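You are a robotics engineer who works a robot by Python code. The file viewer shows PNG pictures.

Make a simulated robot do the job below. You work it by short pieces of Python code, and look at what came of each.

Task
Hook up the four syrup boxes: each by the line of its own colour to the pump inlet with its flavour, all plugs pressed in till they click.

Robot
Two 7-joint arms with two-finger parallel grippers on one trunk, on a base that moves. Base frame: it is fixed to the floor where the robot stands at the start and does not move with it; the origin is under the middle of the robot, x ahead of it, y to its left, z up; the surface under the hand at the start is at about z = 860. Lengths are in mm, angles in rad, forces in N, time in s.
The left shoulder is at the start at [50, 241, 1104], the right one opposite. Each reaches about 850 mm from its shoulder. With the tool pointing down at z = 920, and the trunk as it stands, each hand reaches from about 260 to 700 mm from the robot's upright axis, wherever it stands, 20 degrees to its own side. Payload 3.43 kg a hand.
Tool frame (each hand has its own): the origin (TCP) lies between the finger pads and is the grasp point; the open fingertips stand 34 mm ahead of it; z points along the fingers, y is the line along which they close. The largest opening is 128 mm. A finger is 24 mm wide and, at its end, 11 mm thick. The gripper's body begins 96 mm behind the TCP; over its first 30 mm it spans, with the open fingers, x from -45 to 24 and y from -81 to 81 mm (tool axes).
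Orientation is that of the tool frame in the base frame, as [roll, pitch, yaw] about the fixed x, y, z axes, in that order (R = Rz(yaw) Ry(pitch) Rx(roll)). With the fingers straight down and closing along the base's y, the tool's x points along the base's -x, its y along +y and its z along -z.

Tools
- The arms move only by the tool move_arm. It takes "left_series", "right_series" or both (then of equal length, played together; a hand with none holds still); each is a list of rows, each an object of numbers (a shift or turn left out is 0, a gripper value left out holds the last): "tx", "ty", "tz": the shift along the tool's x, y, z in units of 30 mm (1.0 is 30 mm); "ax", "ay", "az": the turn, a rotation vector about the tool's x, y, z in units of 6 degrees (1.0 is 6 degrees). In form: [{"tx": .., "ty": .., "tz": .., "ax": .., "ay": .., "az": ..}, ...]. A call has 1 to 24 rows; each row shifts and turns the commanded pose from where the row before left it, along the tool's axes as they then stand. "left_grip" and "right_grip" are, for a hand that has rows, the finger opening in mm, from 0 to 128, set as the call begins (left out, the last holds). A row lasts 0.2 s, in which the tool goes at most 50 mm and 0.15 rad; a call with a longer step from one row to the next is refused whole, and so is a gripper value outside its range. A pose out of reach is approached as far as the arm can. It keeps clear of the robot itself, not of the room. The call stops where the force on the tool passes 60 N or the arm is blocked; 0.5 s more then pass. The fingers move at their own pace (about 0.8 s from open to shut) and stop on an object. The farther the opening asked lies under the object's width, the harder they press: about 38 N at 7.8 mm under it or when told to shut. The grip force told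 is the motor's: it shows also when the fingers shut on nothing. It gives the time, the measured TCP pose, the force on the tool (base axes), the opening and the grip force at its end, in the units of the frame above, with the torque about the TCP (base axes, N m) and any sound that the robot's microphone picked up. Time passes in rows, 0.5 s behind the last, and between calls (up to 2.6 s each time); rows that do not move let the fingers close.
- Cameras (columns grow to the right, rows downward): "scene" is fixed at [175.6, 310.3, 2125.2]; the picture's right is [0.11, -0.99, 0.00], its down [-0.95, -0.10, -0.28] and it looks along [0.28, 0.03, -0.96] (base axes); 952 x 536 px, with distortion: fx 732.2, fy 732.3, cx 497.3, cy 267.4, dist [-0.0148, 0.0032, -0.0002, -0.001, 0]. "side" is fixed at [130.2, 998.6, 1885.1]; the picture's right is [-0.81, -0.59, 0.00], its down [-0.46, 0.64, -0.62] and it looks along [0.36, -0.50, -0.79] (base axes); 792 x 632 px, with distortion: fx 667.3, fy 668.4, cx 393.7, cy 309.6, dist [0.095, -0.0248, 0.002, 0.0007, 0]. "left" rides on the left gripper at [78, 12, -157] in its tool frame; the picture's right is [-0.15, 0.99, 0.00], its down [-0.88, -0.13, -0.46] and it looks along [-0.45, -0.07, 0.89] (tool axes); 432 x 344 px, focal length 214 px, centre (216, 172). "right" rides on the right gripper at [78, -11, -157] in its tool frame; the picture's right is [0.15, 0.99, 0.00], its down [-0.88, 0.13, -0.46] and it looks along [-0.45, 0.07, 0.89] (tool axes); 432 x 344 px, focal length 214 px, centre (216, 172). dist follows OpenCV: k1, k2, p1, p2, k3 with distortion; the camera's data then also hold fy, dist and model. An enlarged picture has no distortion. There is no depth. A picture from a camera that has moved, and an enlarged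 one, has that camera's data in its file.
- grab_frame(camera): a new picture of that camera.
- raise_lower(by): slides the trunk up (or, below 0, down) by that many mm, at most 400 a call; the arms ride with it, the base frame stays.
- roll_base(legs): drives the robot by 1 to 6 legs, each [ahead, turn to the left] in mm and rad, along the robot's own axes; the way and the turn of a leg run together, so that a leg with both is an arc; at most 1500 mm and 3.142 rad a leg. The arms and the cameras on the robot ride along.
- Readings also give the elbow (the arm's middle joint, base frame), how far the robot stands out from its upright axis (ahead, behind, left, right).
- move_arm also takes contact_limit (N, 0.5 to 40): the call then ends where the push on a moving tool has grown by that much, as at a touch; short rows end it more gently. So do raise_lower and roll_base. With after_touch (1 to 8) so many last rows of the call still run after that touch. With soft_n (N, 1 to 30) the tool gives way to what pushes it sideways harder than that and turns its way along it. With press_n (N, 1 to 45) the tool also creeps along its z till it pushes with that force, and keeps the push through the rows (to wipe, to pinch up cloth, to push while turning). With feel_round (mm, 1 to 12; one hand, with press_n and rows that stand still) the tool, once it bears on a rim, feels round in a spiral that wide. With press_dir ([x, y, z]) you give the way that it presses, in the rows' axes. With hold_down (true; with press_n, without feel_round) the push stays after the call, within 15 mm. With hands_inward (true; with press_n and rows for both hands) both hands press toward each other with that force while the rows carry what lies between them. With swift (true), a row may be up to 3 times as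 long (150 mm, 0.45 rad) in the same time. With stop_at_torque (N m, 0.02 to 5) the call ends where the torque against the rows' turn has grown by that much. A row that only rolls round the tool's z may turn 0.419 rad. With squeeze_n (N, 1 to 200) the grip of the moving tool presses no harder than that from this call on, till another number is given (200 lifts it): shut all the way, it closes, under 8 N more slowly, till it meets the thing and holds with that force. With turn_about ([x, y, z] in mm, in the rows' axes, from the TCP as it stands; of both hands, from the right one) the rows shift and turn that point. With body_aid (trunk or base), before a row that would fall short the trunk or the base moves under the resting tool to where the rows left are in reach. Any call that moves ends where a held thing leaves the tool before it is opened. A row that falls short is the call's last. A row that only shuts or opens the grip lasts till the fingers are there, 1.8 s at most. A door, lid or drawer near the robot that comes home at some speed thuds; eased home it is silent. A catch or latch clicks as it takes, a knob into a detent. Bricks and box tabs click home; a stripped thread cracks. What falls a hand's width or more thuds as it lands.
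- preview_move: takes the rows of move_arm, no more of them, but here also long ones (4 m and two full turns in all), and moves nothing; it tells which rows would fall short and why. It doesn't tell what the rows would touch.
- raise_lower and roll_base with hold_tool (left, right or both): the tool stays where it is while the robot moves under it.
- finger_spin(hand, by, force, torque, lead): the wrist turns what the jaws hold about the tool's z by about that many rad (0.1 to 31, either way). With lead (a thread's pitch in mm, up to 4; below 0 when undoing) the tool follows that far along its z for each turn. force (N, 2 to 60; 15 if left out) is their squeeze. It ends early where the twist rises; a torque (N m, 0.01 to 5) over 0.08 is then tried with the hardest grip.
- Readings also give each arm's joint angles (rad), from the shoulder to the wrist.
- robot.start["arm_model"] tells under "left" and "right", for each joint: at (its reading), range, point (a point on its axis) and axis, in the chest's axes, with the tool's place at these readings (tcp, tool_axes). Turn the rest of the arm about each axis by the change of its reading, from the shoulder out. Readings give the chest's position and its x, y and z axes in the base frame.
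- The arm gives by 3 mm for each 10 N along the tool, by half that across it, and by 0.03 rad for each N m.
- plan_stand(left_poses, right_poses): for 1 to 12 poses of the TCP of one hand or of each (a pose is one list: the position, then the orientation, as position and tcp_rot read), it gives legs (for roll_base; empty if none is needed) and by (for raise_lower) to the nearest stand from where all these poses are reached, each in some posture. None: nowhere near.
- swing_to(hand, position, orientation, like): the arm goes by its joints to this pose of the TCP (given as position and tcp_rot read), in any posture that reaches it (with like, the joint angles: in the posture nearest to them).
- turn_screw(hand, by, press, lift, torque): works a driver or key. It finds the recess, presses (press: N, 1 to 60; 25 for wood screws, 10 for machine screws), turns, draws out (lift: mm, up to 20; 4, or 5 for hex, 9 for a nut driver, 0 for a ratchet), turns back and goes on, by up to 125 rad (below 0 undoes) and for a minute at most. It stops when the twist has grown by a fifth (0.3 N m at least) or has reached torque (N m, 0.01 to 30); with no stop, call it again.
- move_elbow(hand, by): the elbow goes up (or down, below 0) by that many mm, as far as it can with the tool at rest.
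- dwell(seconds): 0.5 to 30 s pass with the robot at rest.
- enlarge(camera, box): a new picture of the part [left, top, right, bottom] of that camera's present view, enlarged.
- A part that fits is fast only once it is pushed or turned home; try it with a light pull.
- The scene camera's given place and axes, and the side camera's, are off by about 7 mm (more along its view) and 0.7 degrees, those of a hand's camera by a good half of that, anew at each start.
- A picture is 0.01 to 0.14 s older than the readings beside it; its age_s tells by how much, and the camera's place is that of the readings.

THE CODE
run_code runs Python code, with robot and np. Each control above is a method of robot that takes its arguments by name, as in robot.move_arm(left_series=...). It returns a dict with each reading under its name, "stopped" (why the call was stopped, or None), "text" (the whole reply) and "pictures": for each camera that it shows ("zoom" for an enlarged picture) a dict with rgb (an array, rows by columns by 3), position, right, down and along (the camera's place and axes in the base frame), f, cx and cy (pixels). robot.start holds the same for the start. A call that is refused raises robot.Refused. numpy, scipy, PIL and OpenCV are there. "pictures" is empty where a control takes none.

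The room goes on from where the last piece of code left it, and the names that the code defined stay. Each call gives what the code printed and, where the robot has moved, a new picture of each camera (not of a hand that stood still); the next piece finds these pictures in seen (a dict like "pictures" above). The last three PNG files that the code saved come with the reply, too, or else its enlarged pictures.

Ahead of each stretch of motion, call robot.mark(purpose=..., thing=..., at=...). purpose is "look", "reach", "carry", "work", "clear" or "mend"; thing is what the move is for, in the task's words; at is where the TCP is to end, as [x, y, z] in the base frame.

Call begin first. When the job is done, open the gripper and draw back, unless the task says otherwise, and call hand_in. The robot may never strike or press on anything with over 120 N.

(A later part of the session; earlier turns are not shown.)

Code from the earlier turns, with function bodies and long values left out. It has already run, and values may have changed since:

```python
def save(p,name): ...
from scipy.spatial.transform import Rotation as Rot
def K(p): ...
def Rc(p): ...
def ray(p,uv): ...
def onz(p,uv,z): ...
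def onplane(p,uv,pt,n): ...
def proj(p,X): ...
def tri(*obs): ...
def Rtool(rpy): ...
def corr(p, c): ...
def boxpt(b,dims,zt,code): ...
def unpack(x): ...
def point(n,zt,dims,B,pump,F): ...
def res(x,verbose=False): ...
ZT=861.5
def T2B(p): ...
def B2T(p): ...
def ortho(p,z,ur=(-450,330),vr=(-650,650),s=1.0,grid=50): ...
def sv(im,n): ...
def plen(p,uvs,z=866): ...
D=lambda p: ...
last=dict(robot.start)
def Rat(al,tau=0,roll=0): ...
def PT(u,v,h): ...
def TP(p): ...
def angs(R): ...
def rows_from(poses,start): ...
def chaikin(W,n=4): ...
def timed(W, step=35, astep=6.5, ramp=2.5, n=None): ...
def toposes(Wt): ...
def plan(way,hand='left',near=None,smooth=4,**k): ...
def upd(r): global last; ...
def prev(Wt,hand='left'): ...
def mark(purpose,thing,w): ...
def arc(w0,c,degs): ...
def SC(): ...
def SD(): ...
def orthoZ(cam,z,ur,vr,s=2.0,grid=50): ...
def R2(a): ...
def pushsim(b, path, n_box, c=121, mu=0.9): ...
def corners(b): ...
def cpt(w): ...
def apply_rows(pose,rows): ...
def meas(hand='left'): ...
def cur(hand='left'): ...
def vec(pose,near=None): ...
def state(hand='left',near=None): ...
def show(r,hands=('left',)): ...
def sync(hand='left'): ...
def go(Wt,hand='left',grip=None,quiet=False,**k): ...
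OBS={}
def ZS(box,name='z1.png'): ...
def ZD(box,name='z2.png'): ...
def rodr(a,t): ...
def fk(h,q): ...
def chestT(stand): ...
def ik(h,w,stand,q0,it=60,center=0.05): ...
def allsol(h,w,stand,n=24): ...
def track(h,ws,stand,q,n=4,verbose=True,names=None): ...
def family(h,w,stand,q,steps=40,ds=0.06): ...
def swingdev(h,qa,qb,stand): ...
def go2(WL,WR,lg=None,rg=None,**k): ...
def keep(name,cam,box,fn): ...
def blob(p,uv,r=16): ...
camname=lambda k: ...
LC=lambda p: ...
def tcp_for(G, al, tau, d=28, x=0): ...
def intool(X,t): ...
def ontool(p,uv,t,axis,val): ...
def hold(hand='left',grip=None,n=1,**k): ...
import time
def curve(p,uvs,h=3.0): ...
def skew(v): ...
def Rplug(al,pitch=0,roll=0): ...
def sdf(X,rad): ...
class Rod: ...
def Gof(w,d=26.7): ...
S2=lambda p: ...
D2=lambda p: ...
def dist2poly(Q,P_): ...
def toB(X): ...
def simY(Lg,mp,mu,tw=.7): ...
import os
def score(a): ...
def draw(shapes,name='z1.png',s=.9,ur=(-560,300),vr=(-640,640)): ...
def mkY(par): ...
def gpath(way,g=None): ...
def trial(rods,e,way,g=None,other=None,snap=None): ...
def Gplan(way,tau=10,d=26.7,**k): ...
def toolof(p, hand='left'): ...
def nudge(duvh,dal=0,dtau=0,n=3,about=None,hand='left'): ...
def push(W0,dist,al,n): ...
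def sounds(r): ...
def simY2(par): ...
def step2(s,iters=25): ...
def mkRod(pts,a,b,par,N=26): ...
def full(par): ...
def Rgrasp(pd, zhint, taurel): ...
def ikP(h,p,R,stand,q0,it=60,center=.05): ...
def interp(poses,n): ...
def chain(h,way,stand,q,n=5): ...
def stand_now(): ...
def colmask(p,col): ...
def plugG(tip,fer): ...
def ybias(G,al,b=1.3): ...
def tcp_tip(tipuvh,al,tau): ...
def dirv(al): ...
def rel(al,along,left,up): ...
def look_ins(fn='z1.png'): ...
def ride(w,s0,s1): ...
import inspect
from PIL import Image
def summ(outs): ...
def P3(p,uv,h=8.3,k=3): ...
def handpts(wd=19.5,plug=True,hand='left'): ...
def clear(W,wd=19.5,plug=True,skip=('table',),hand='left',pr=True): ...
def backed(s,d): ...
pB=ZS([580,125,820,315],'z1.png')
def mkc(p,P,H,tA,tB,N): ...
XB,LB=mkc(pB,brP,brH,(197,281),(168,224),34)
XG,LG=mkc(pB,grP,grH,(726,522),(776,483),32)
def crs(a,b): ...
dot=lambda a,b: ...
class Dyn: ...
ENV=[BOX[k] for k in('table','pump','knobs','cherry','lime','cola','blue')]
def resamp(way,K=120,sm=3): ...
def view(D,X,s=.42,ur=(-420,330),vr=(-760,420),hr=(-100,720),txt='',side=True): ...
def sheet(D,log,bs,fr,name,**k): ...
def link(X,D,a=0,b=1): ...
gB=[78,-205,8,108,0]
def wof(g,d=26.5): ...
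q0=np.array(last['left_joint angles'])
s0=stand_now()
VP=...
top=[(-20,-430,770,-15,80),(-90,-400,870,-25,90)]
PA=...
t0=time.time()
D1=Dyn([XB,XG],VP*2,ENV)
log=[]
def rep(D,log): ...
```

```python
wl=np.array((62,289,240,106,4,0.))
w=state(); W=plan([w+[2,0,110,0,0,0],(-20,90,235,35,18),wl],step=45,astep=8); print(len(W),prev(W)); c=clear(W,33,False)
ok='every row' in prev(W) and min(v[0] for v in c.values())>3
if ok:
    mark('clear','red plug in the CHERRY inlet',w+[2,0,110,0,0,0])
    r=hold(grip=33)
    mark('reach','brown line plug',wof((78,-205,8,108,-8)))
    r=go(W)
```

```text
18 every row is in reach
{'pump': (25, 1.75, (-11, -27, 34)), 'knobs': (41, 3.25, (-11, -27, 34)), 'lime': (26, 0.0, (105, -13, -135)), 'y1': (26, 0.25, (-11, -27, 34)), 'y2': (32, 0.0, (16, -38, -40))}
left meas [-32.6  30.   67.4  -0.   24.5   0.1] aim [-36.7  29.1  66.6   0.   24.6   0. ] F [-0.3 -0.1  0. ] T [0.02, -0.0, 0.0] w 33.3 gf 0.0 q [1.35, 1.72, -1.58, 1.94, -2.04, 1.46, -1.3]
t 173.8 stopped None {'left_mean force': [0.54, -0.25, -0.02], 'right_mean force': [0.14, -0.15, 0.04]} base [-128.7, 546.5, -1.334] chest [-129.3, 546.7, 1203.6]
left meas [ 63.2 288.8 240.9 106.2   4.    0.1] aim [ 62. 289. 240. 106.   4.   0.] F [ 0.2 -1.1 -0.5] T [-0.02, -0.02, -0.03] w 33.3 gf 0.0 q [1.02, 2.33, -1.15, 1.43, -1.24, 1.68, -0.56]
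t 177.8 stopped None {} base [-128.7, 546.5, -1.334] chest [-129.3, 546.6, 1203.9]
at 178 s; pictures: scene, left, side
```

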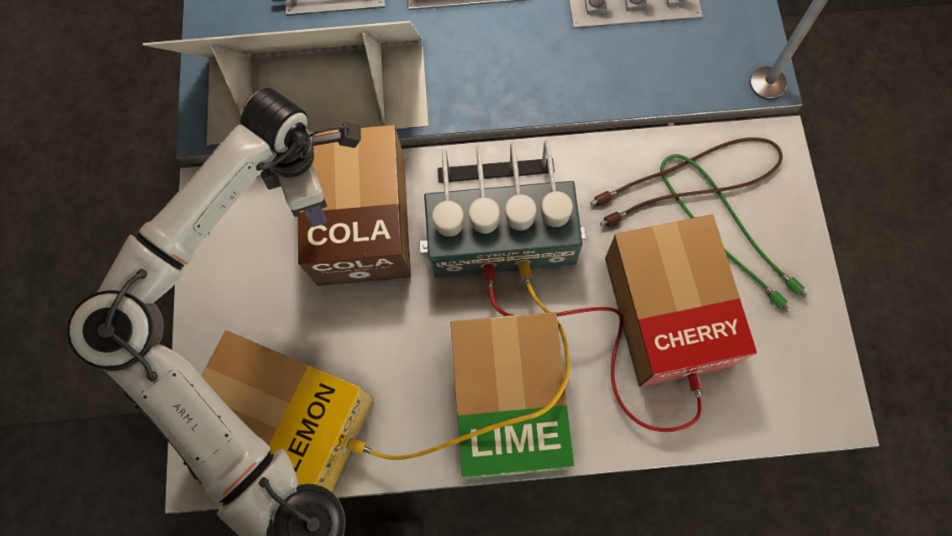

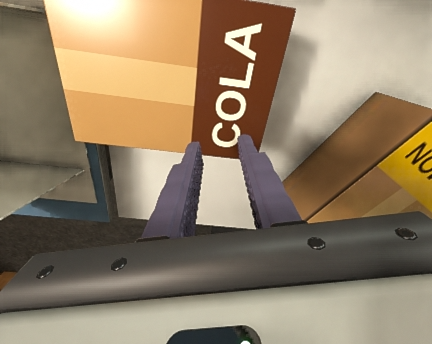

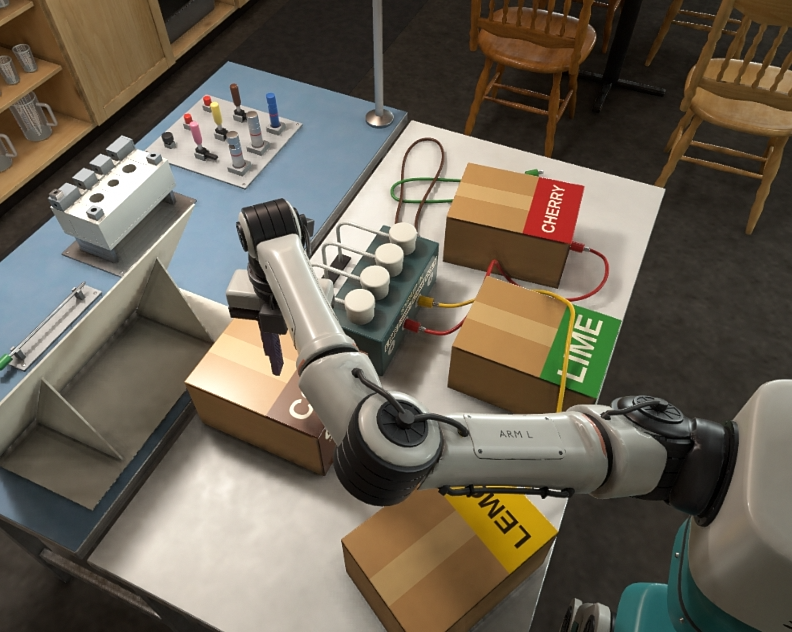

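```python
r=upd(robot.roll_base(legs=[[499,0]])); sync('left'); sync('right'); show(r,('left',)); print(stand_now())
p=keep('b0','left',[170,40,290,135],'z1.png'); Image.fromarray(p['rgb']).resize((1296,1032),Image.LANCZOS).save('z1.png')
```

```text
left meas [  77.7 -206.6  240.3  106.1    4.1    0. ] aim [  77.7 -206.6  240.3  106.1    4.1    0. ] F [-0.1 -0.4  0.2] T [0.04, -0.02, 0.01] w 33.3 gf 0.0 q [1.02, 2.33, -1.15, 1.43, -1.24, 1.68, -0.56]
t 181.0 stopped None {} base [-12.6, 64.7, -1.338] chest [-13.9, 63.2, 1203.3]
(-628, -167, np.float64(-88.4), 1203)
at 181 s; pictures: scene, right, left, side, z1.png
```

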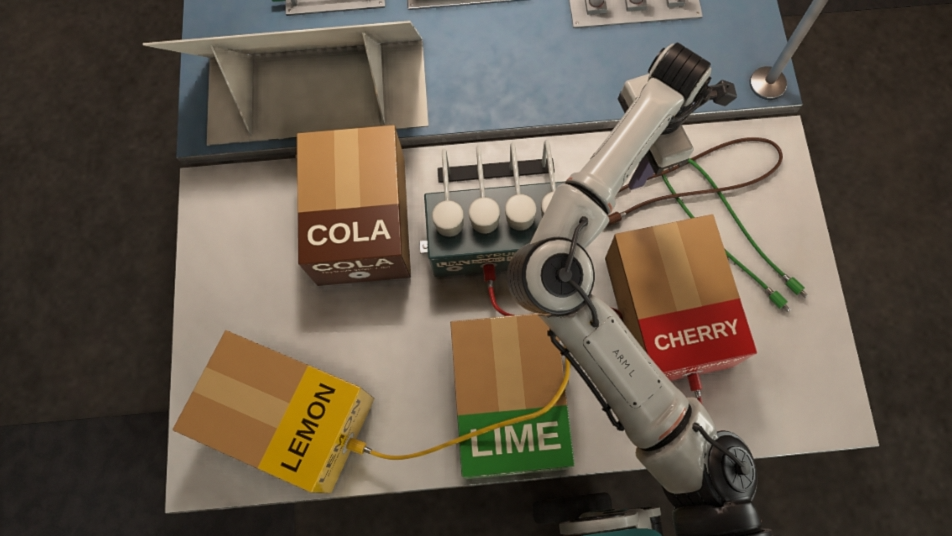

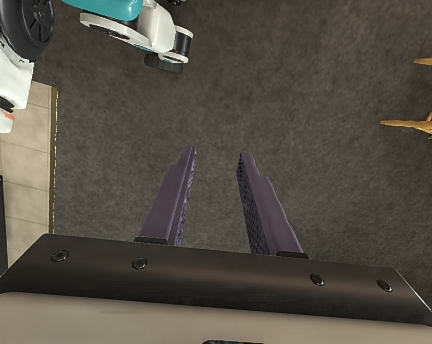

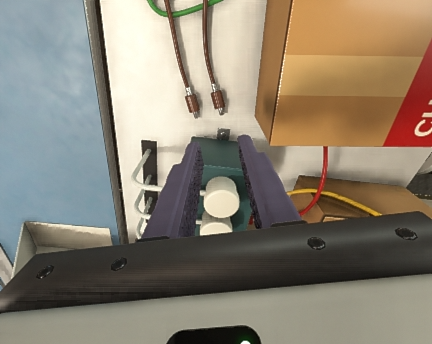

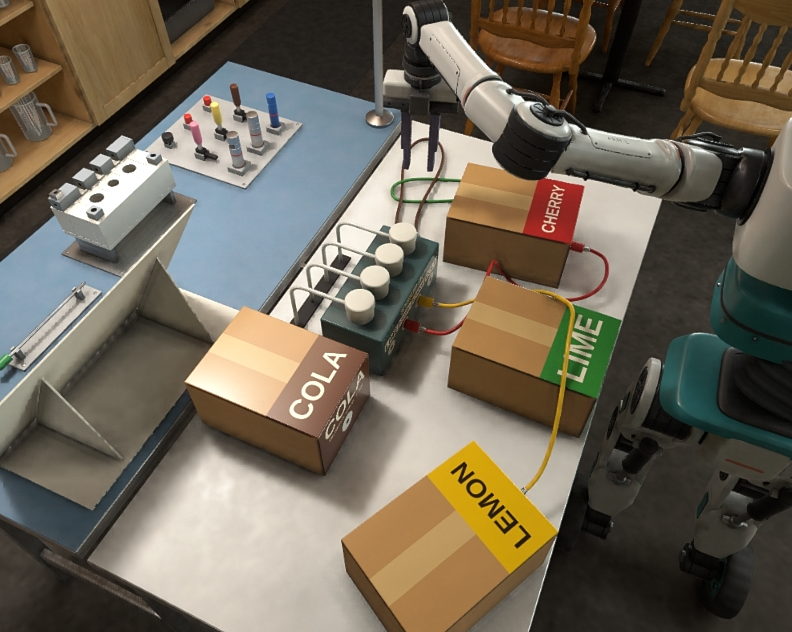

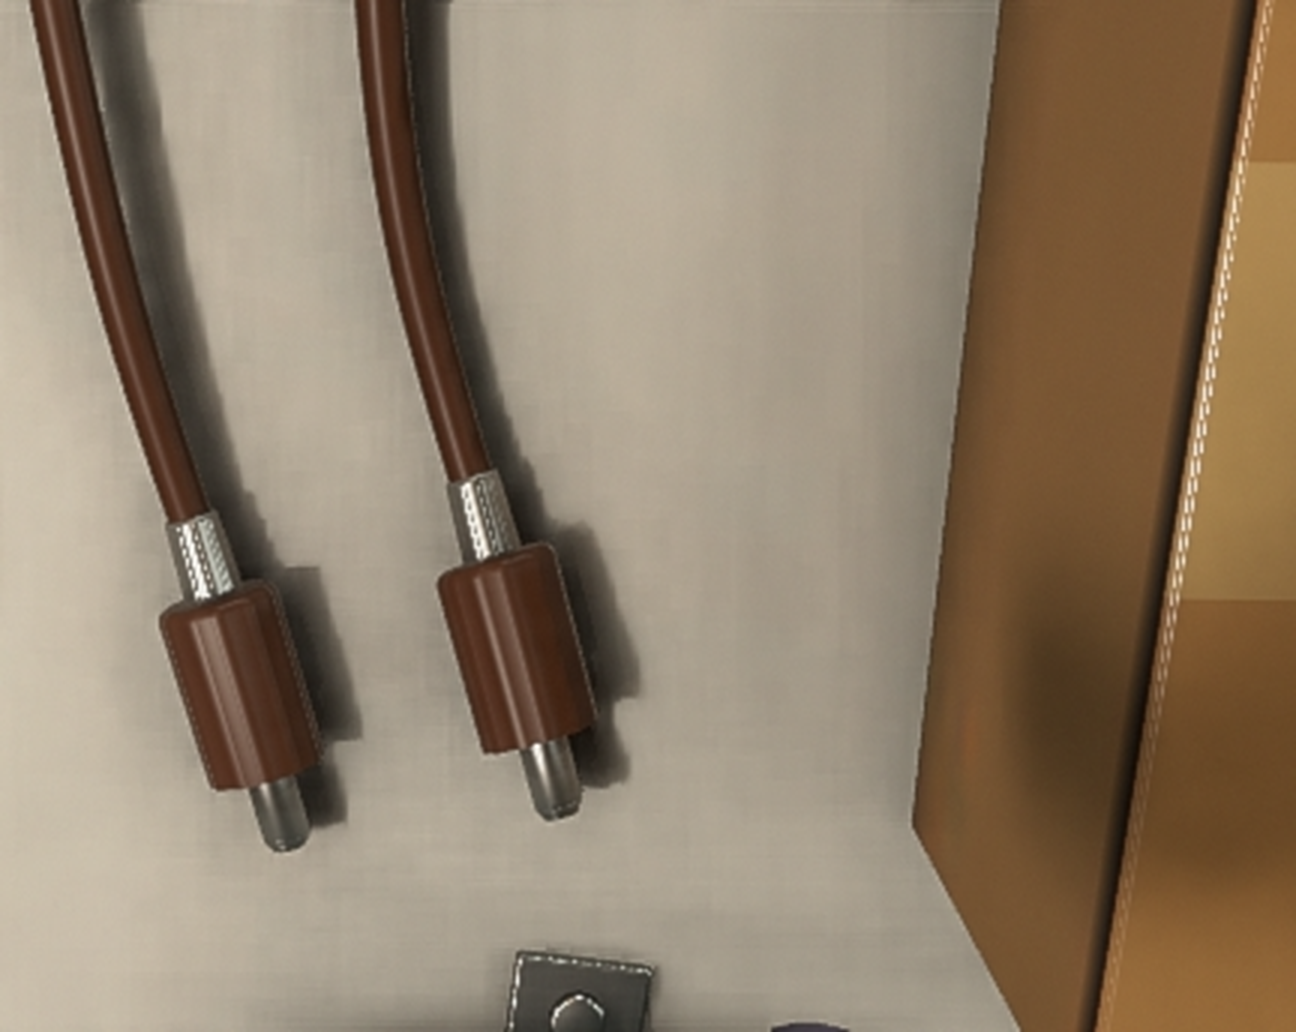

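```python
k3=lambda uv:((uv[0]+.5)/3-.5,(uv[1]+.5)/3-.5)
p=OBS['b0']; A_=LC(p)
tipB,e1=tri((A_,k3((559,815))),(pB,(196,281))); ferB,e2=tri((A_,k3((471,476))),(pB,(263,250))); print(TP(tipB),TP(ferB),e1,e2,plugG(TP(tipB),TP(ferB)))
tipB,e1=tri((A_,k3((288,846))),(pB,(167,224))); ferB,e2=tri((A_,k3((190,518))),(pB,(238,191))); print(TP(tipB),TP(ferB),e1,e2,plugG(TP(tipB),TP(ferB)))
for ht,hf in((8.3,8.3),(6.5,14),(5,18)): print(ht,hf,plugG(P3(p,(559,815),ht),P3(p,(471,476),hf)))
print('cherry bottom',P3(p,(915,826),-1.5),P3(p,(1000,0),-1.5),'top',[P3(p,(1098,1030),h) for h in(124,128)],[P3(p,(1265,0),h) for h in(124,128)])
for tau,roll in((2,0),(2,6),(2,-6),(8,8),(8,-8)):
    R_=Rat(108,tau,roll); w=np.r_[TP(PT(78,-205,9)-R_[:,2]*26),108,tau,roll]; print(tau,roll,w,end=' '); clear([w,w],31,False,skip=())
```

```text
[  67.7 -182.9   11.7] [  88.3 -231.1    2.8] [0.7, 0.7] [0.6, 0.6] (array([  78.7, -208.8,    6.9]), np.float64(113.17873983156112), np.float64(9.6454181156384), np.float64(53.14101145526558))
[ 111.3 -170.4    6. ] [ 130.7 -220.     5.3] [0.8, 0.8] [0.9, 0.9] (array([ 121.7, -197. ,    5.6]), np.float64(111.26557247827708), np.float64(0.7549529336089852), np.float64(53.275629008343664))
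8.3 8.3 (array([  79.1, -208.3,    8.3]), np.float64(112.57076976750128), np.float64(0.0), np.float64(54.287412989094655))
6.5 14 (array([  79.1, -208.5,   10.5]), np.float64(112.22693480736761), np.float64(-7.669055640172133), np.float64(56.200422203989724))
5 18 (array([  79. , -208.6,   11.9]), np.float64(111.98592639400529), np.float64(-12.90042746712131), np.float64(58.22875602167839))
cherry bottom [   6.9 -184.4   -1.5] [  21.4 -302.9   -1.5] top [array([   8.1, -197.5,  124. ]), array([   9.4, -198.9,  128. ])] [array([  19.9, -302.5,  124. ]), array([  21. , -302.4,  128. ])]
2 0 [  78.3 -205.9   35.   108.     2.     0. ] {'table': (2, 0.0, (11, 15, 34)), 'pump': (34, 1.0, (-45, -40, -96)), 'cherry': (2, 0.0, (24, 81, -96))}
2 6 [  80.9 -205.    34.8  108.     2.     6. ] {'table': (-1, 0.0, (11, -26, 34)), 'pump': (28, 1.0, (-45, -40, -96)), 'cherry': (11, 0.0, (-10, 81, -96))}
2 -6 [  75.7 -206.7   34.8  108.     2.    -6. ] {'table': (-1, 0.0, (11, 26, 34)), 'pump': (37, 0.0, (-45, -81, -96)), 'knobs': (44, 0.0, (-45, -40, -96)), 'cherry': (-7, 1.0, (24, 81, -96))}
8 8 [  82.5 -207.3   34.5  108.     8.     8. ] {'table': (-3, 0.0, (11, -26, 34)), 'pump': (38, 1.0, (-45, -40, -96)), 'cherry': (15, 0.0, (-10, 81, -96))}
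8 -8 [  75.7 -209.5   34.5  108.     8.    -8. ] {'table': (-3, 0.0, (11, 26, 34)), 'cherry': (-14, 0.0, (24, 81, -96))}
at 181 s; pictures: none, as the robot has not moved
```

```python
def tcpr(G,al,tau,roll,d=26.5): R_=Rat(al,tau,roll); return np.r_[TP(PT(*G)-R_[:,2]*d),al,tau,roll]
wg=tcpr((79,-208,8.3),112,8,4,27.3); print(wg); clear([wg,wg],30,False,skip=())
W=plan([wg+[0,0,28,0,0,0]],step=40); print(len(W),prev(W))
r=go(W,grip=30)
p=keep('g2','left',[175,100,265,172],'z1.png'); Image.fromarray(p['rgb']).resize((1296,1032),Image.LANCZOS).save('z1.png'); pD=ZD([395,170,475,235],'z2.png')
```

```text
[  82.2 -210.8   35.3  112.     8.     4. ]
{'table': (0, 1.0, (11, -26, 34)), 'pump': (42, 0.0, (-45, -40, -96)), 'cherry': (9, 0.0, (-10, 81, -96))}
7 every row is in reach
left meas [  84.  -211.6   64.1  111.6    7.8    4.1] aim [  82.2 -210.8   63.3  112.     8.     4. ] F [ 0.2  0.7 -0.6] T [0.01, -0.03, 0.01] w 30.5 gf 0.1 q [1.14, 2.13, -1.65, 1.37, -1.24, 1.35, -0.49]
t 182.7 stopped None {} base [-12.5, 64.3, -1.338] chest [-13.1, 62.5, 1202.3]
at 183 s; pictures: scene, left, side, z1.png, z2.png
```

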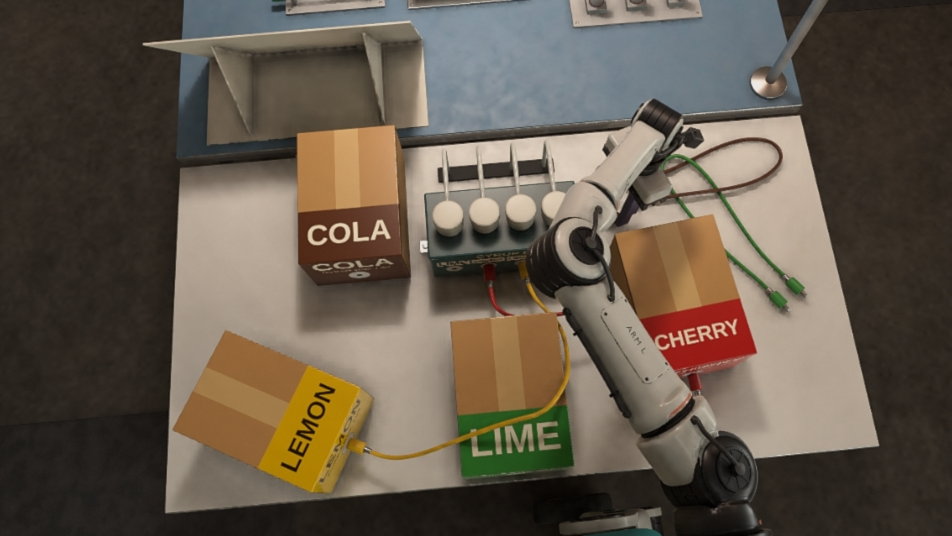

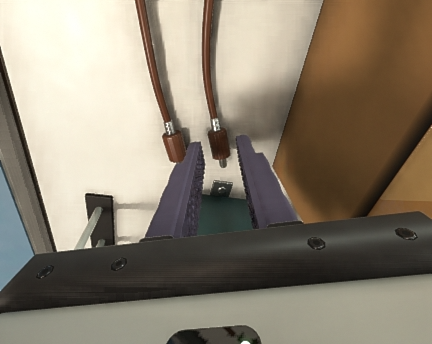

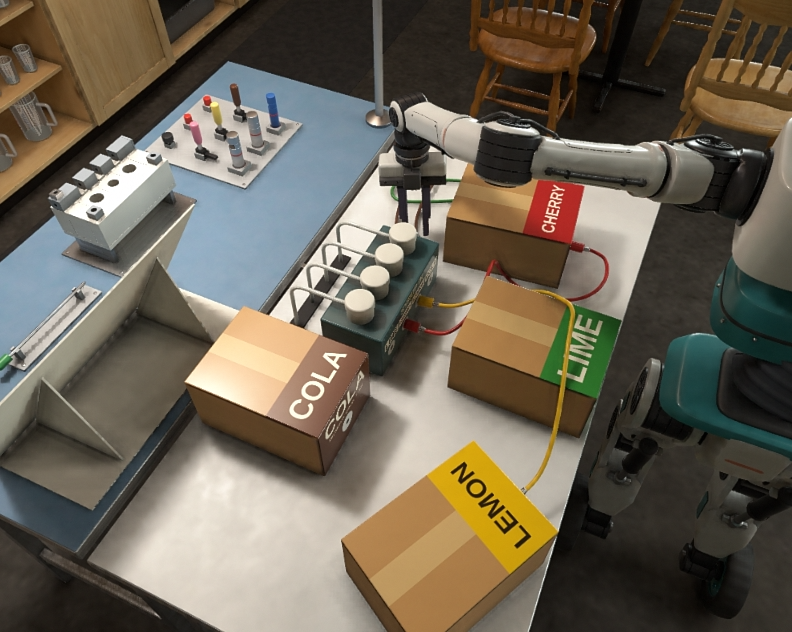

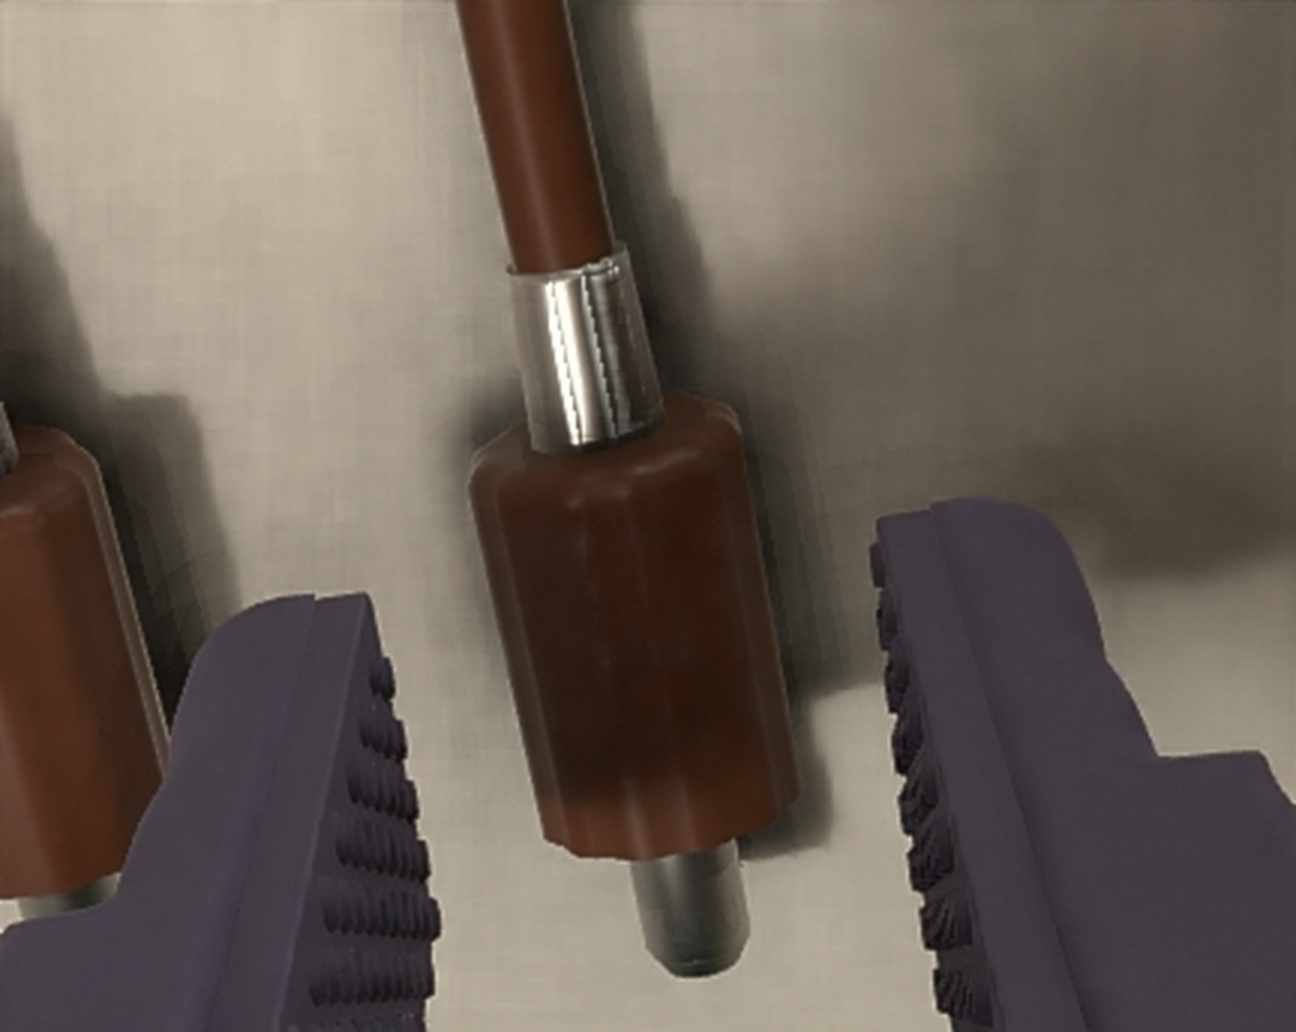

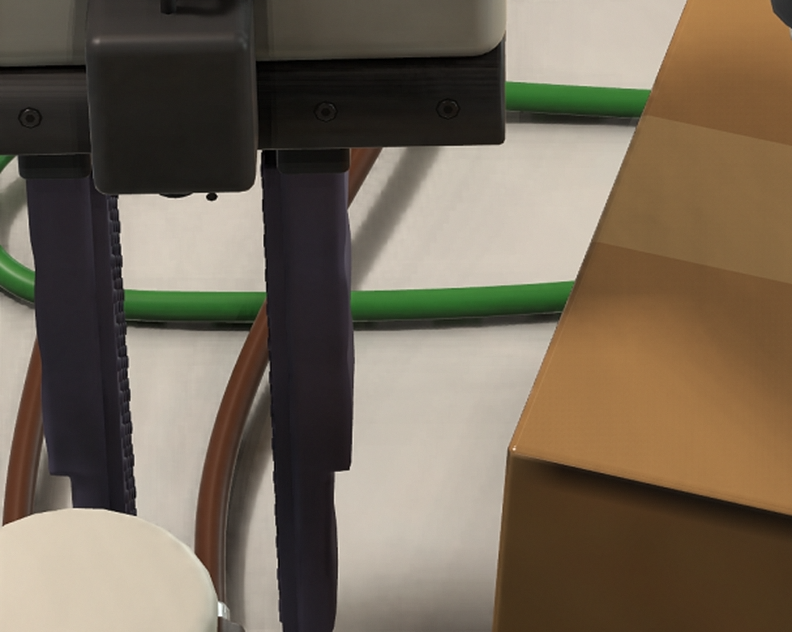

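```python
p=OBS['g2']; t=toolof(p); tip=P3(p,(697,958)); fer=P3(p,(566,255)); G,al,pit,L=plugG(tip,fer); print(tip,fer,G,al,L,np.round(vec(t),1),intool(PT(*G),t))
def final_down(G,al,t,d=26.6,y=-1.1,x=0,n=3,hand='left',dh=None):
    # shift from the pictured tool pose t so that G comes to tool (x,y,d) with the tool's yaw at al
    w=vec(t,near=al); R_=Rat(al,w[4],w[5]); tgt=TP(PT(*G)-R_@np.array([x,y,d])); dlt=np.r_[tgt-w[:3],al-w[3],0,0]
    s_=state(hand,near=al)
    if dh is not None: dlt[2]=dh-s_[2]
    print('shift',np.round(dlt,1)); return np.array([s_+dlt*(i+1)/n for i in range(n)])
W=final_down(G,al,t,27.3,dh=35.0); clear(W,30,False,skip=())
r=go(W,contact_limit=6)
if not r['stopped']: r=hold(grip=0)
p=keep('g','left',[160,110,280,205],'z1.png')
```

```text
[  66.6 -178.8    8.3] [  88.8 -231.1    8.3] [  78.5 -206.8    8.3] 113.00177271904379 56.82221959531888 [  82.9 -211.2   62.4  111.7    7.9    4.2] [ 1.7 -1.5 54.4]
shift [ -2.1   1.3 -28.3   1.3   0.    0. ]
{'table': (0, 2.0, (11, -26, 34)), 'pump': (41, 2.0, (-45, -40, -96)), 'cherry': (9, 2.0, (-10, 81, -96))}
left meas [  80.9 -209.    36.3  113.4    7.9    4.1] aim [  80.1 -209.5   35.   113.3    8.     4. ] F [-0.3 -0.1 -0.1] T [0.02, 0.01, -0.02] w 30.5 gf 0.1 q [1.16, 2.1, -1.74, 1.36, -1.23, 1.27, -0.47]
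t 184.2 stopped None {} base [-12.5, 64.3, -1.338] chest [-13.1, 62.4, 1202.3]
left meas [  81.  -209.1   36.3  113.4    7.9    4.1] aim [  80.1 -209.5   35.   113.3    8.     4. ] F [-0.1 -0.2 -0.1] T [-0.02, -0.02, -0.01] w 17.3 gf 37.1 q [1.16, 2.1, -1.74, 1.36, -1.23, 1.27, -0.47]
t 184.9 stopped None {'left_mean force': [0.09, 0.01, 0.24], 'right_mean force': [0.24, 0.09, -0.36]} base [-12.5, 64.3, -1.338] chest [-13.1, 62.4, 1202.3]
at 185 s; pictures: scene, left, side, z1.png
```

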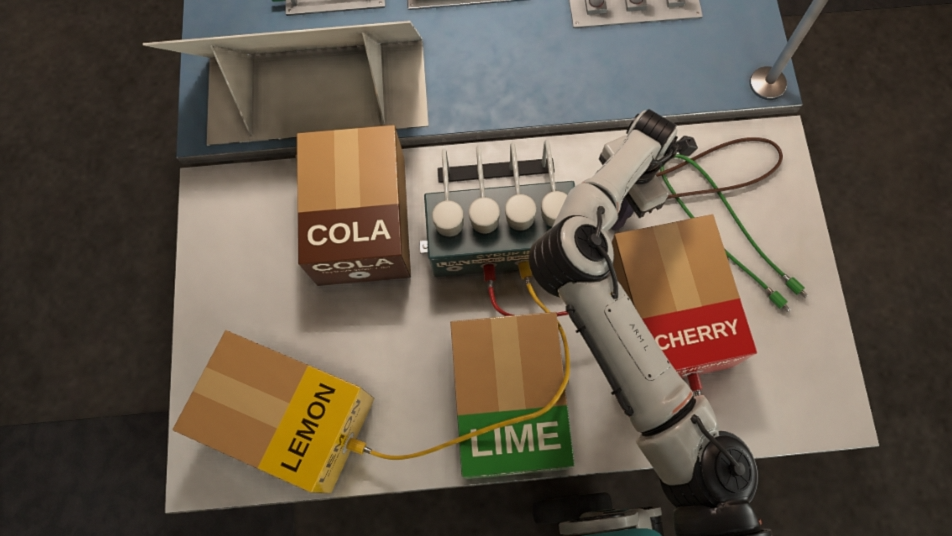

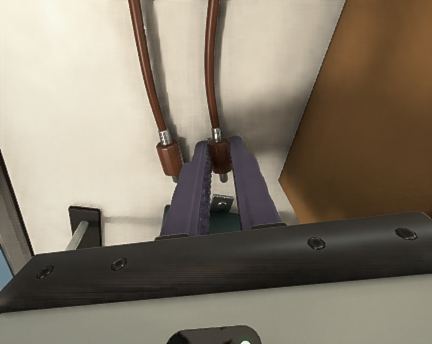

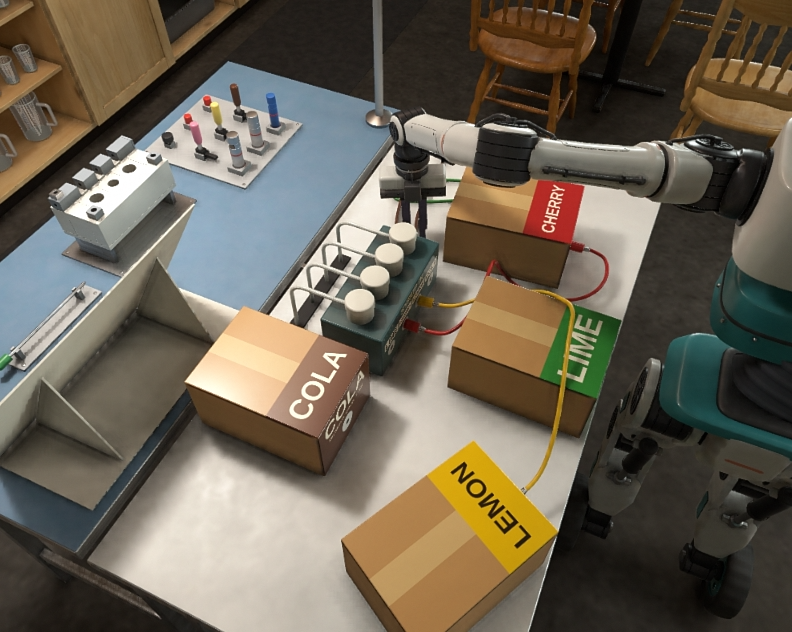

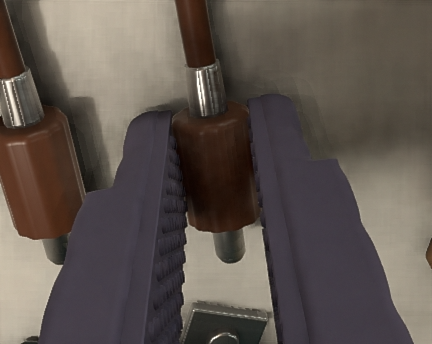

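```python
g=OBS['g']; tg=toolof(g); PIN=intool(onz(LC(g),(230.5,256.5),ZT+8.3),tg); print('PIN',PIN,np.round(vec(tg),1)); tauI=7.9
def wof(g,d=27,t0=8): return tcp_for(g[:3],g[3],(g[4] if len(g)>4 else 0)+t0,d)
lift=[(80,-217,70,111,0),(85,-330,240,88,15),(85,-450,450,45,45),(50,-470,640,5,70),(-20,-430,770,-15,80),(-90,-390,860,-25,88)]
W=plan([wof(g) for g in lift],n=24,step=48,astep=8); print(len(W),prev(W)); clear(W)
ps=toposes(W); print('max step',max(np.linalg.norm(a[0]-b[0]) for a,b in zip(ps,ps[1:])),max(np.linalg.norm(Rot.from_matrix(a[1].T@b[1]).as_rotvec()) for a,b in zip(ps,ps[1:])),vec(ps[-1]),W[-1])
q,_,_=track('left',W[::3],stand_now(),np.array(last['left_joint angles']))
```

```text
PIN [-30.6  -1.2  31.2] [  81.9 -208.    35.   113.4    7.9    4.2]
24 every row is in reach
{'cherry': (15, 0.0, (24, 81, -96))}
max step 51.56304962445327 0.14996481441689527 [-114.3 -378.7  857.2  -25.    96.     0. ] [-114.3 -378.7  857.2  -25.    96.     0. ]
 [  80.3 -211.3   45.2  112.9    8. ] [-627.  -168.   -88.4 1202. ] [1.02, 2.12, -1.68, 1.39, -1.16, 1.23, -0.48] err 0.0 mg 0.45 elbow [-113.  -80.  414.]
 [  82.7 -269.1  164.6  101.7   14.1] [-627.  -168.   -88.4 1202. ] [0.58, 2.15, -1.12, 1.38, -1.12, 1.47, -0.53] err 0.0 mg 0.42 elbow [-117. -127.  474.]
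 [  81.6 -354.2  288.9   81.9   27.4] [-627.  -168.   -88.4 1202. ] [-0.14, 2.29, -0.55, 1.11, -0.98, 1.71, -0.87] err 0.0 mg 0.28 elbow [-142. -248.  532.]
 [  74.9 -418.8  392.8   60.7   42. ] [-627.  -168.   -88.4 1202. ] [-0.39, 2.42, -0.21, 0.93, -1.22, 1.9, -1.21] err 0.0 mg 0.11 elbow [-174. -311.  546.]
 [  61.  -459.   491.4   39.3   56.4] [-627.  -168.   -88.4 1202. ] [-0.34, 2.48, 0.06, 1.03, -1.64, 1.96, -1.48] err 0.0 mg 0.05 elbow [-193. -306.  566.]
 [  37.1 -469.1  590.4   17.5   70.2] [-627.  -168.   -88.4 1202. ] [-0.1, 2.46, 0.24, 1.31, -2.0, 1.92, -1.72] err 0.0 mg 0.08 elbow [-192. -249.  581.]
 [ -10.4 -448.2  706.8   -4.8   82.9] [-627.  -168.   -88.4 1202. ] [0.18, 2.41, 0.43, 1.5, -2.2, 1.8, -2.07] err 0.0 mg 0.16 elbow [-184. -181.  576.]
 [ -90.6 -394.1  827.2  -21.5   93.2] [-627.  -168.   -88.4 1202. ] [0.27, 2.44, 0.78, 1.42, -2.2, 1.73, -2.42] err 0.0 mg 0.12 elbow [-197. -153.  582.]
at 185 s; pictures: scene, side
```

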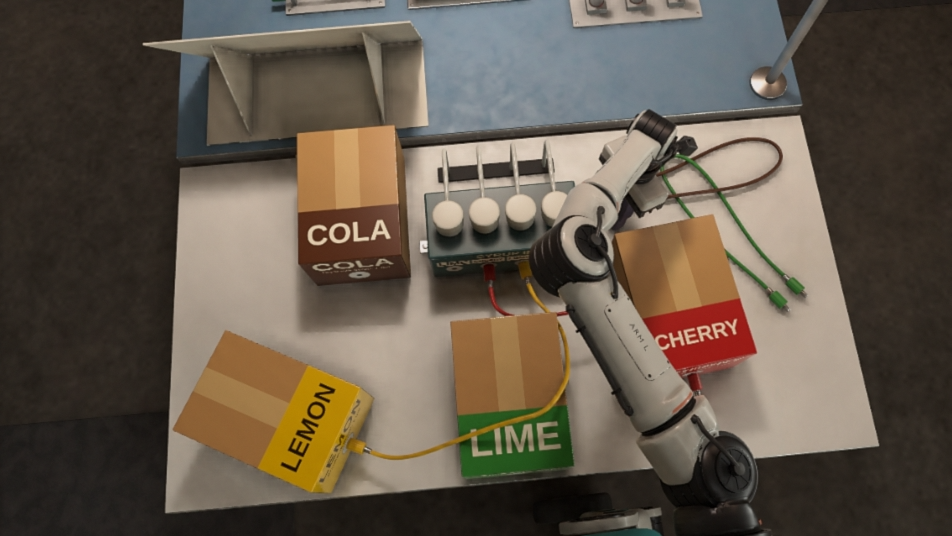

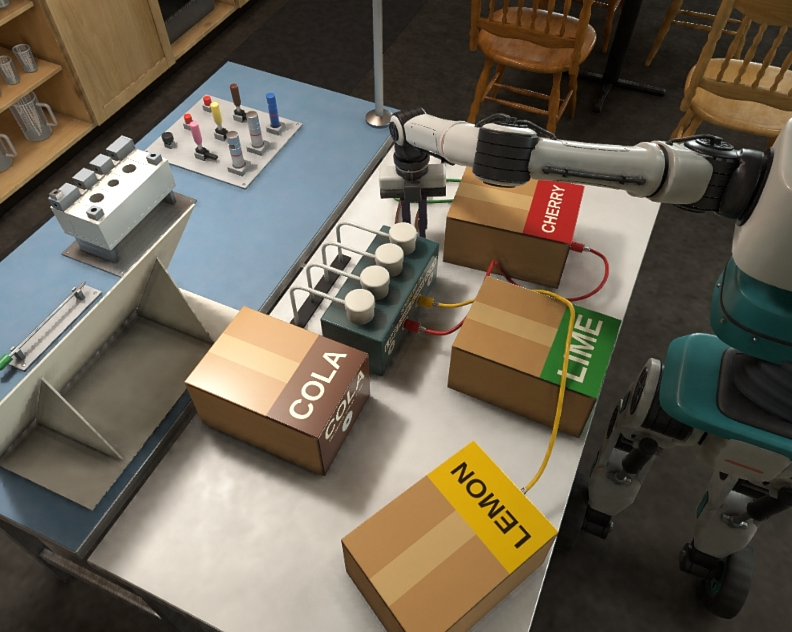

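```python
W=plan([wof(g) for g in lift[:3]+[(45,-468,660,3,72)]],step=42,astep=7); print(len(W),prev(W))
mark('work','brown line: draw it out of the green loop',wof(lift[-1]))
r=go(W)
pS=ZS([580,100,860,330],'z1.png'); pD=ZD([340,60,580,250],'z2.png')
```

```text
24 every row is in reach
left meas [  19.1 -469.2  665.3    3.    79.9   -0.2] aim [  18.4 -469.4  664.7    3.    80.    -0. ] F [-0.5 -0.2  0. ] T [0.01, -0.02, 0.01] w 17.2 gf 38.0 q [0.08, 2.48, 0.26, 1.44, -2.11, 1.77, -1.88]
t 190.4 stopped None {} base [-12.5, 64.3, -1.338] chest [-13.2, 62.7, 1204.2]
at 191 s; pictures: scene, left, side, z1.png, z2.png
```

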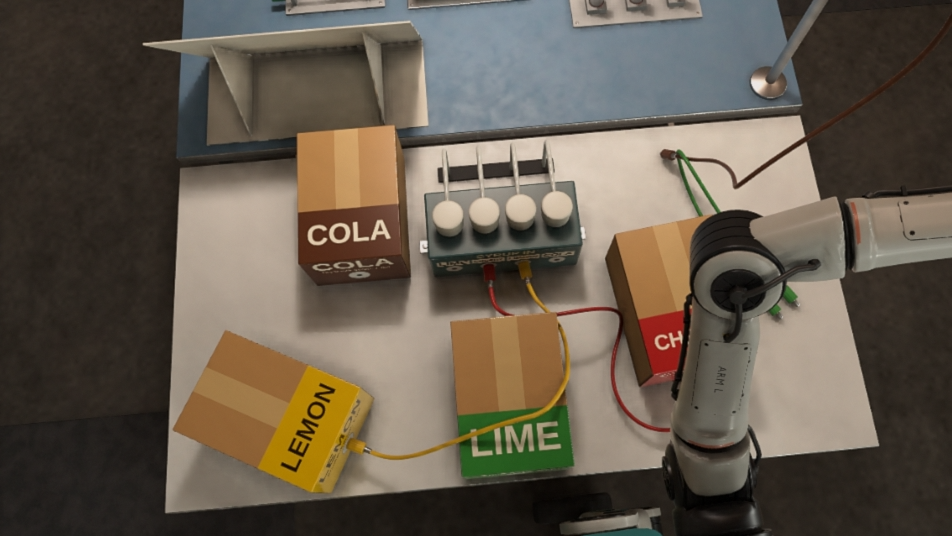

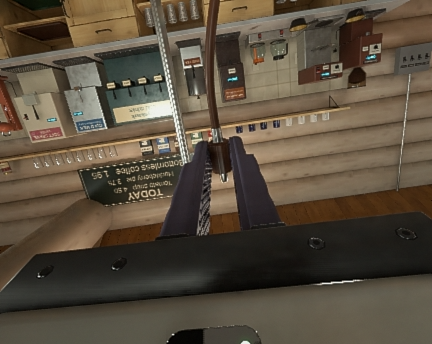

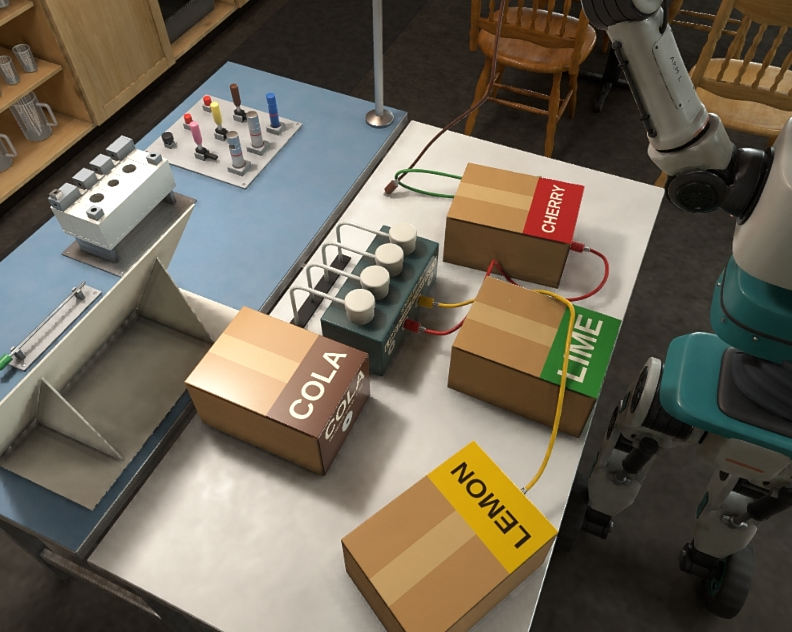

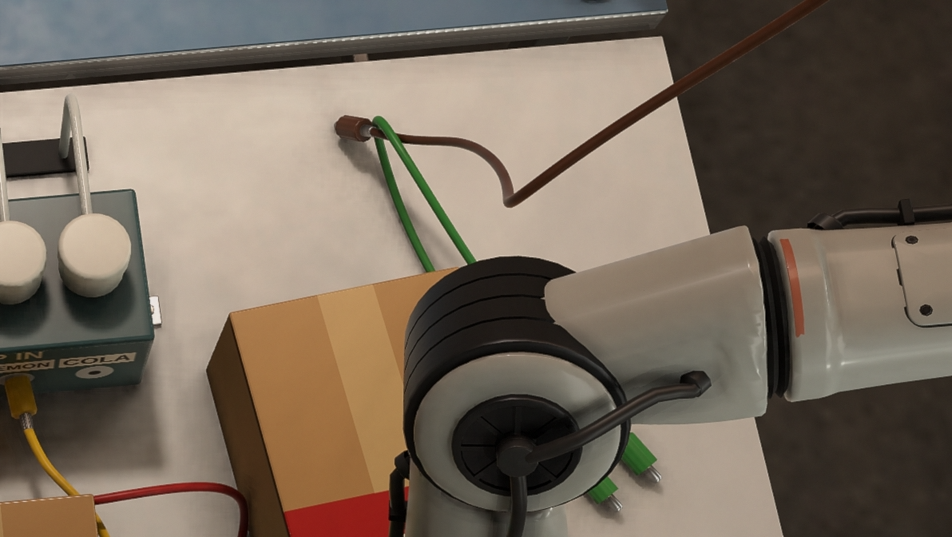

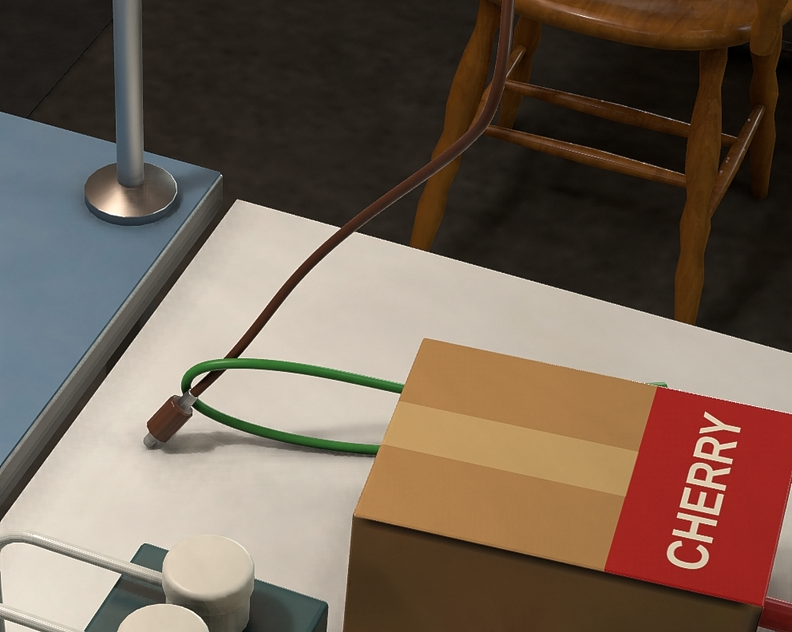

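```python
sB=[(372,131),(400,137),(435,140),(465,144),(488,157),(502,177),(509,203),(540,181),(600,140),(680,87),(750,43),(815,0)]
dB=[(192,395),(232,355),(270,312),(300,272),(340,235),(400,189),(450,155),(480,128),(497,90),(506,30),(508,0)]
def dens(P,n=300):
    P=np.array(P,float); c=np.r_[0,np.cumsum(np.linalg.norm(np.diff(P,axis=0),axis=1))]; t=np.linspace(0,c[-1],n); return np.stack([np.interp(t,c,P[:,i]) for i in range(P.shape[1])],1)
for uv in sB:
    o,d=ray(pS,uv); X=o+d*((ZT+np.arange(0,600,1.)-o[2])/d[2])[:,None]; px=proj(pD,X); dd=np.linalg.norm(px[:,None]-dens(dB)[None],axis=2).min(1); j=dd.argmin(); print(uv,np.round(TP(X[j])),round(dd[j],1))
print('tip',TP(onz(pD,(149,443),ZT+2)),'green apex',TP(tri((pS,(378,121)),(pD,(188,378)))[0]))
pS2=ZS([645,135,715,185],'z1.png'); pD2=ZD([372,155,432,205],'z2.png')
VP=[dict(Lg=Lg,ky=ky,mu=mu,muh=muh,mp=mp,rf=3.5) for Lg,ky,mu,muh,mp in[(240,.008,.8,.9,330),(200,.008,.8,.9,330),(240,.004,.8,.9,330),(200,.004,.6,.6,330),(180,1,.8,.9,450),(160,1,.8,.9,330),(200,.008,.5,.5,500),(280,.003,.8,.9,330),(180,.012,1,1,250),(220,.002,.8,.9,400)]]
real1=[gB]+lift[:3]+[(45,-468,660,3,72)]
t0=time.time(); D1=Dyn([XB,XG],VP,ENV); D1.run(.3); log=[]; D1.run(4.4,{0:[resamp(real1)]*len(VP)},log); D1.run(.5,log=log); print(time.time()-t0); rep(D1,log)
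```

```text
(372, 131) [ 176. -332.   44.] 0.2
(400, 137) [ 156. -344.   71.] 0.4
(435, 140) [ 141. -363.   93.] 0.2
(465, 144) [ 111. -365.  147.] 0.2
(488, 157) [  82. -365.  187.] 0.3
(502, 177) [  45. -353.  236.] 0.5
(509, 203) [   1. -331.  298.] 0.1
(540, 181) [  -8. -332.  348.] 0.2
(600, 140) [ 139. -496.   72.] 0.3
(680, 87) [ 212. -603.   -0.] 46.4
(750, 43) [ 247. -669.   -0.] 95.7
(815, 0) [ 140. -571.  264.] 133.3
tip [ 202.4 -317.8    2. ] green apex [ 180.5 -335.4   52.8]
79.15065050125122
0 [] Bf [ 100. -339.   22.   52.  -55.] green maxh now 46 peak 93 Gl [-116. -462. -156.] Gr [ -94. -486. -138.] apex [ 150. -281.   25.]
1 ['U34/18'] Bf [ 124. -255.   19.   65.  -44.] green maxh now 63 peak 87 Gl [-115. -466. -150.] Gr [ -93. -494. -134.] apex [ 137. -268.   38.]
2 ['U34/18'] Bf [ 124. -255.   19.   73.  -43.] green maxh now 63 peak 87 Gl [-116. -466. -150.] Gr [ -93. -491. -135.] apex [ 141. -271.   37.]
3 ['U33/18'] Bf [ 128. -230.   17.   75.  -36.] green maxh now 59 peak 74 Gl [-114. -463. -150.] Gr [ -90. -491. -135.] apex [ 140. -265.   35.]
4 ['U35/18'] Bf [ 116. -277.   21.   62.  -50.] green maxh now 58 peak 87 Gl [-114. -465. -151.] Gr [ -93. -494. -136.] apex [ 136. -265.   34.]
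5 ['U35/18'] Bf [ 123. -252.   20.   65.  -45.] green maxh now 51 peak 78 Gl [-114. -462. -151.] Gr [ -93. -494. -138.] apex [ 135. -264.   30.]
6 ['U34/18'] Bf [ 126. -252.   19.   65.  -42.] green maxh now 50 peak 75 Gl [-114. -461. -154.] Gr [ -91. -488. -137.] apex [ 144. -271.   28.]
7 ['U35/18'] Bf [ 124. -281.   20.   74.  -45.] green maxh now 61 peak 88 Gl [-113. -468. -148.] Gr [ -92. -488. -135.] apex [ 143. -271.   35.]
8 ['U35/18'] Bf [ 116. -282.   21.   61.  -48.] green maxh now 57 peak 85 Gl [-115. -465. -151.] Gr [ -93. -492. -136.] apex [ 138. -267.   33.]
9 ['U33/18'] Bf [ 128. -211.   16.   78.  -33.] green maxh now 68 peak 82 Gl [-114. -465. -145.] Gr [ -89. -494. -133.] apex [ 131. -259.   43.]
at 191 s; pictures: z1.png, z2.png
```

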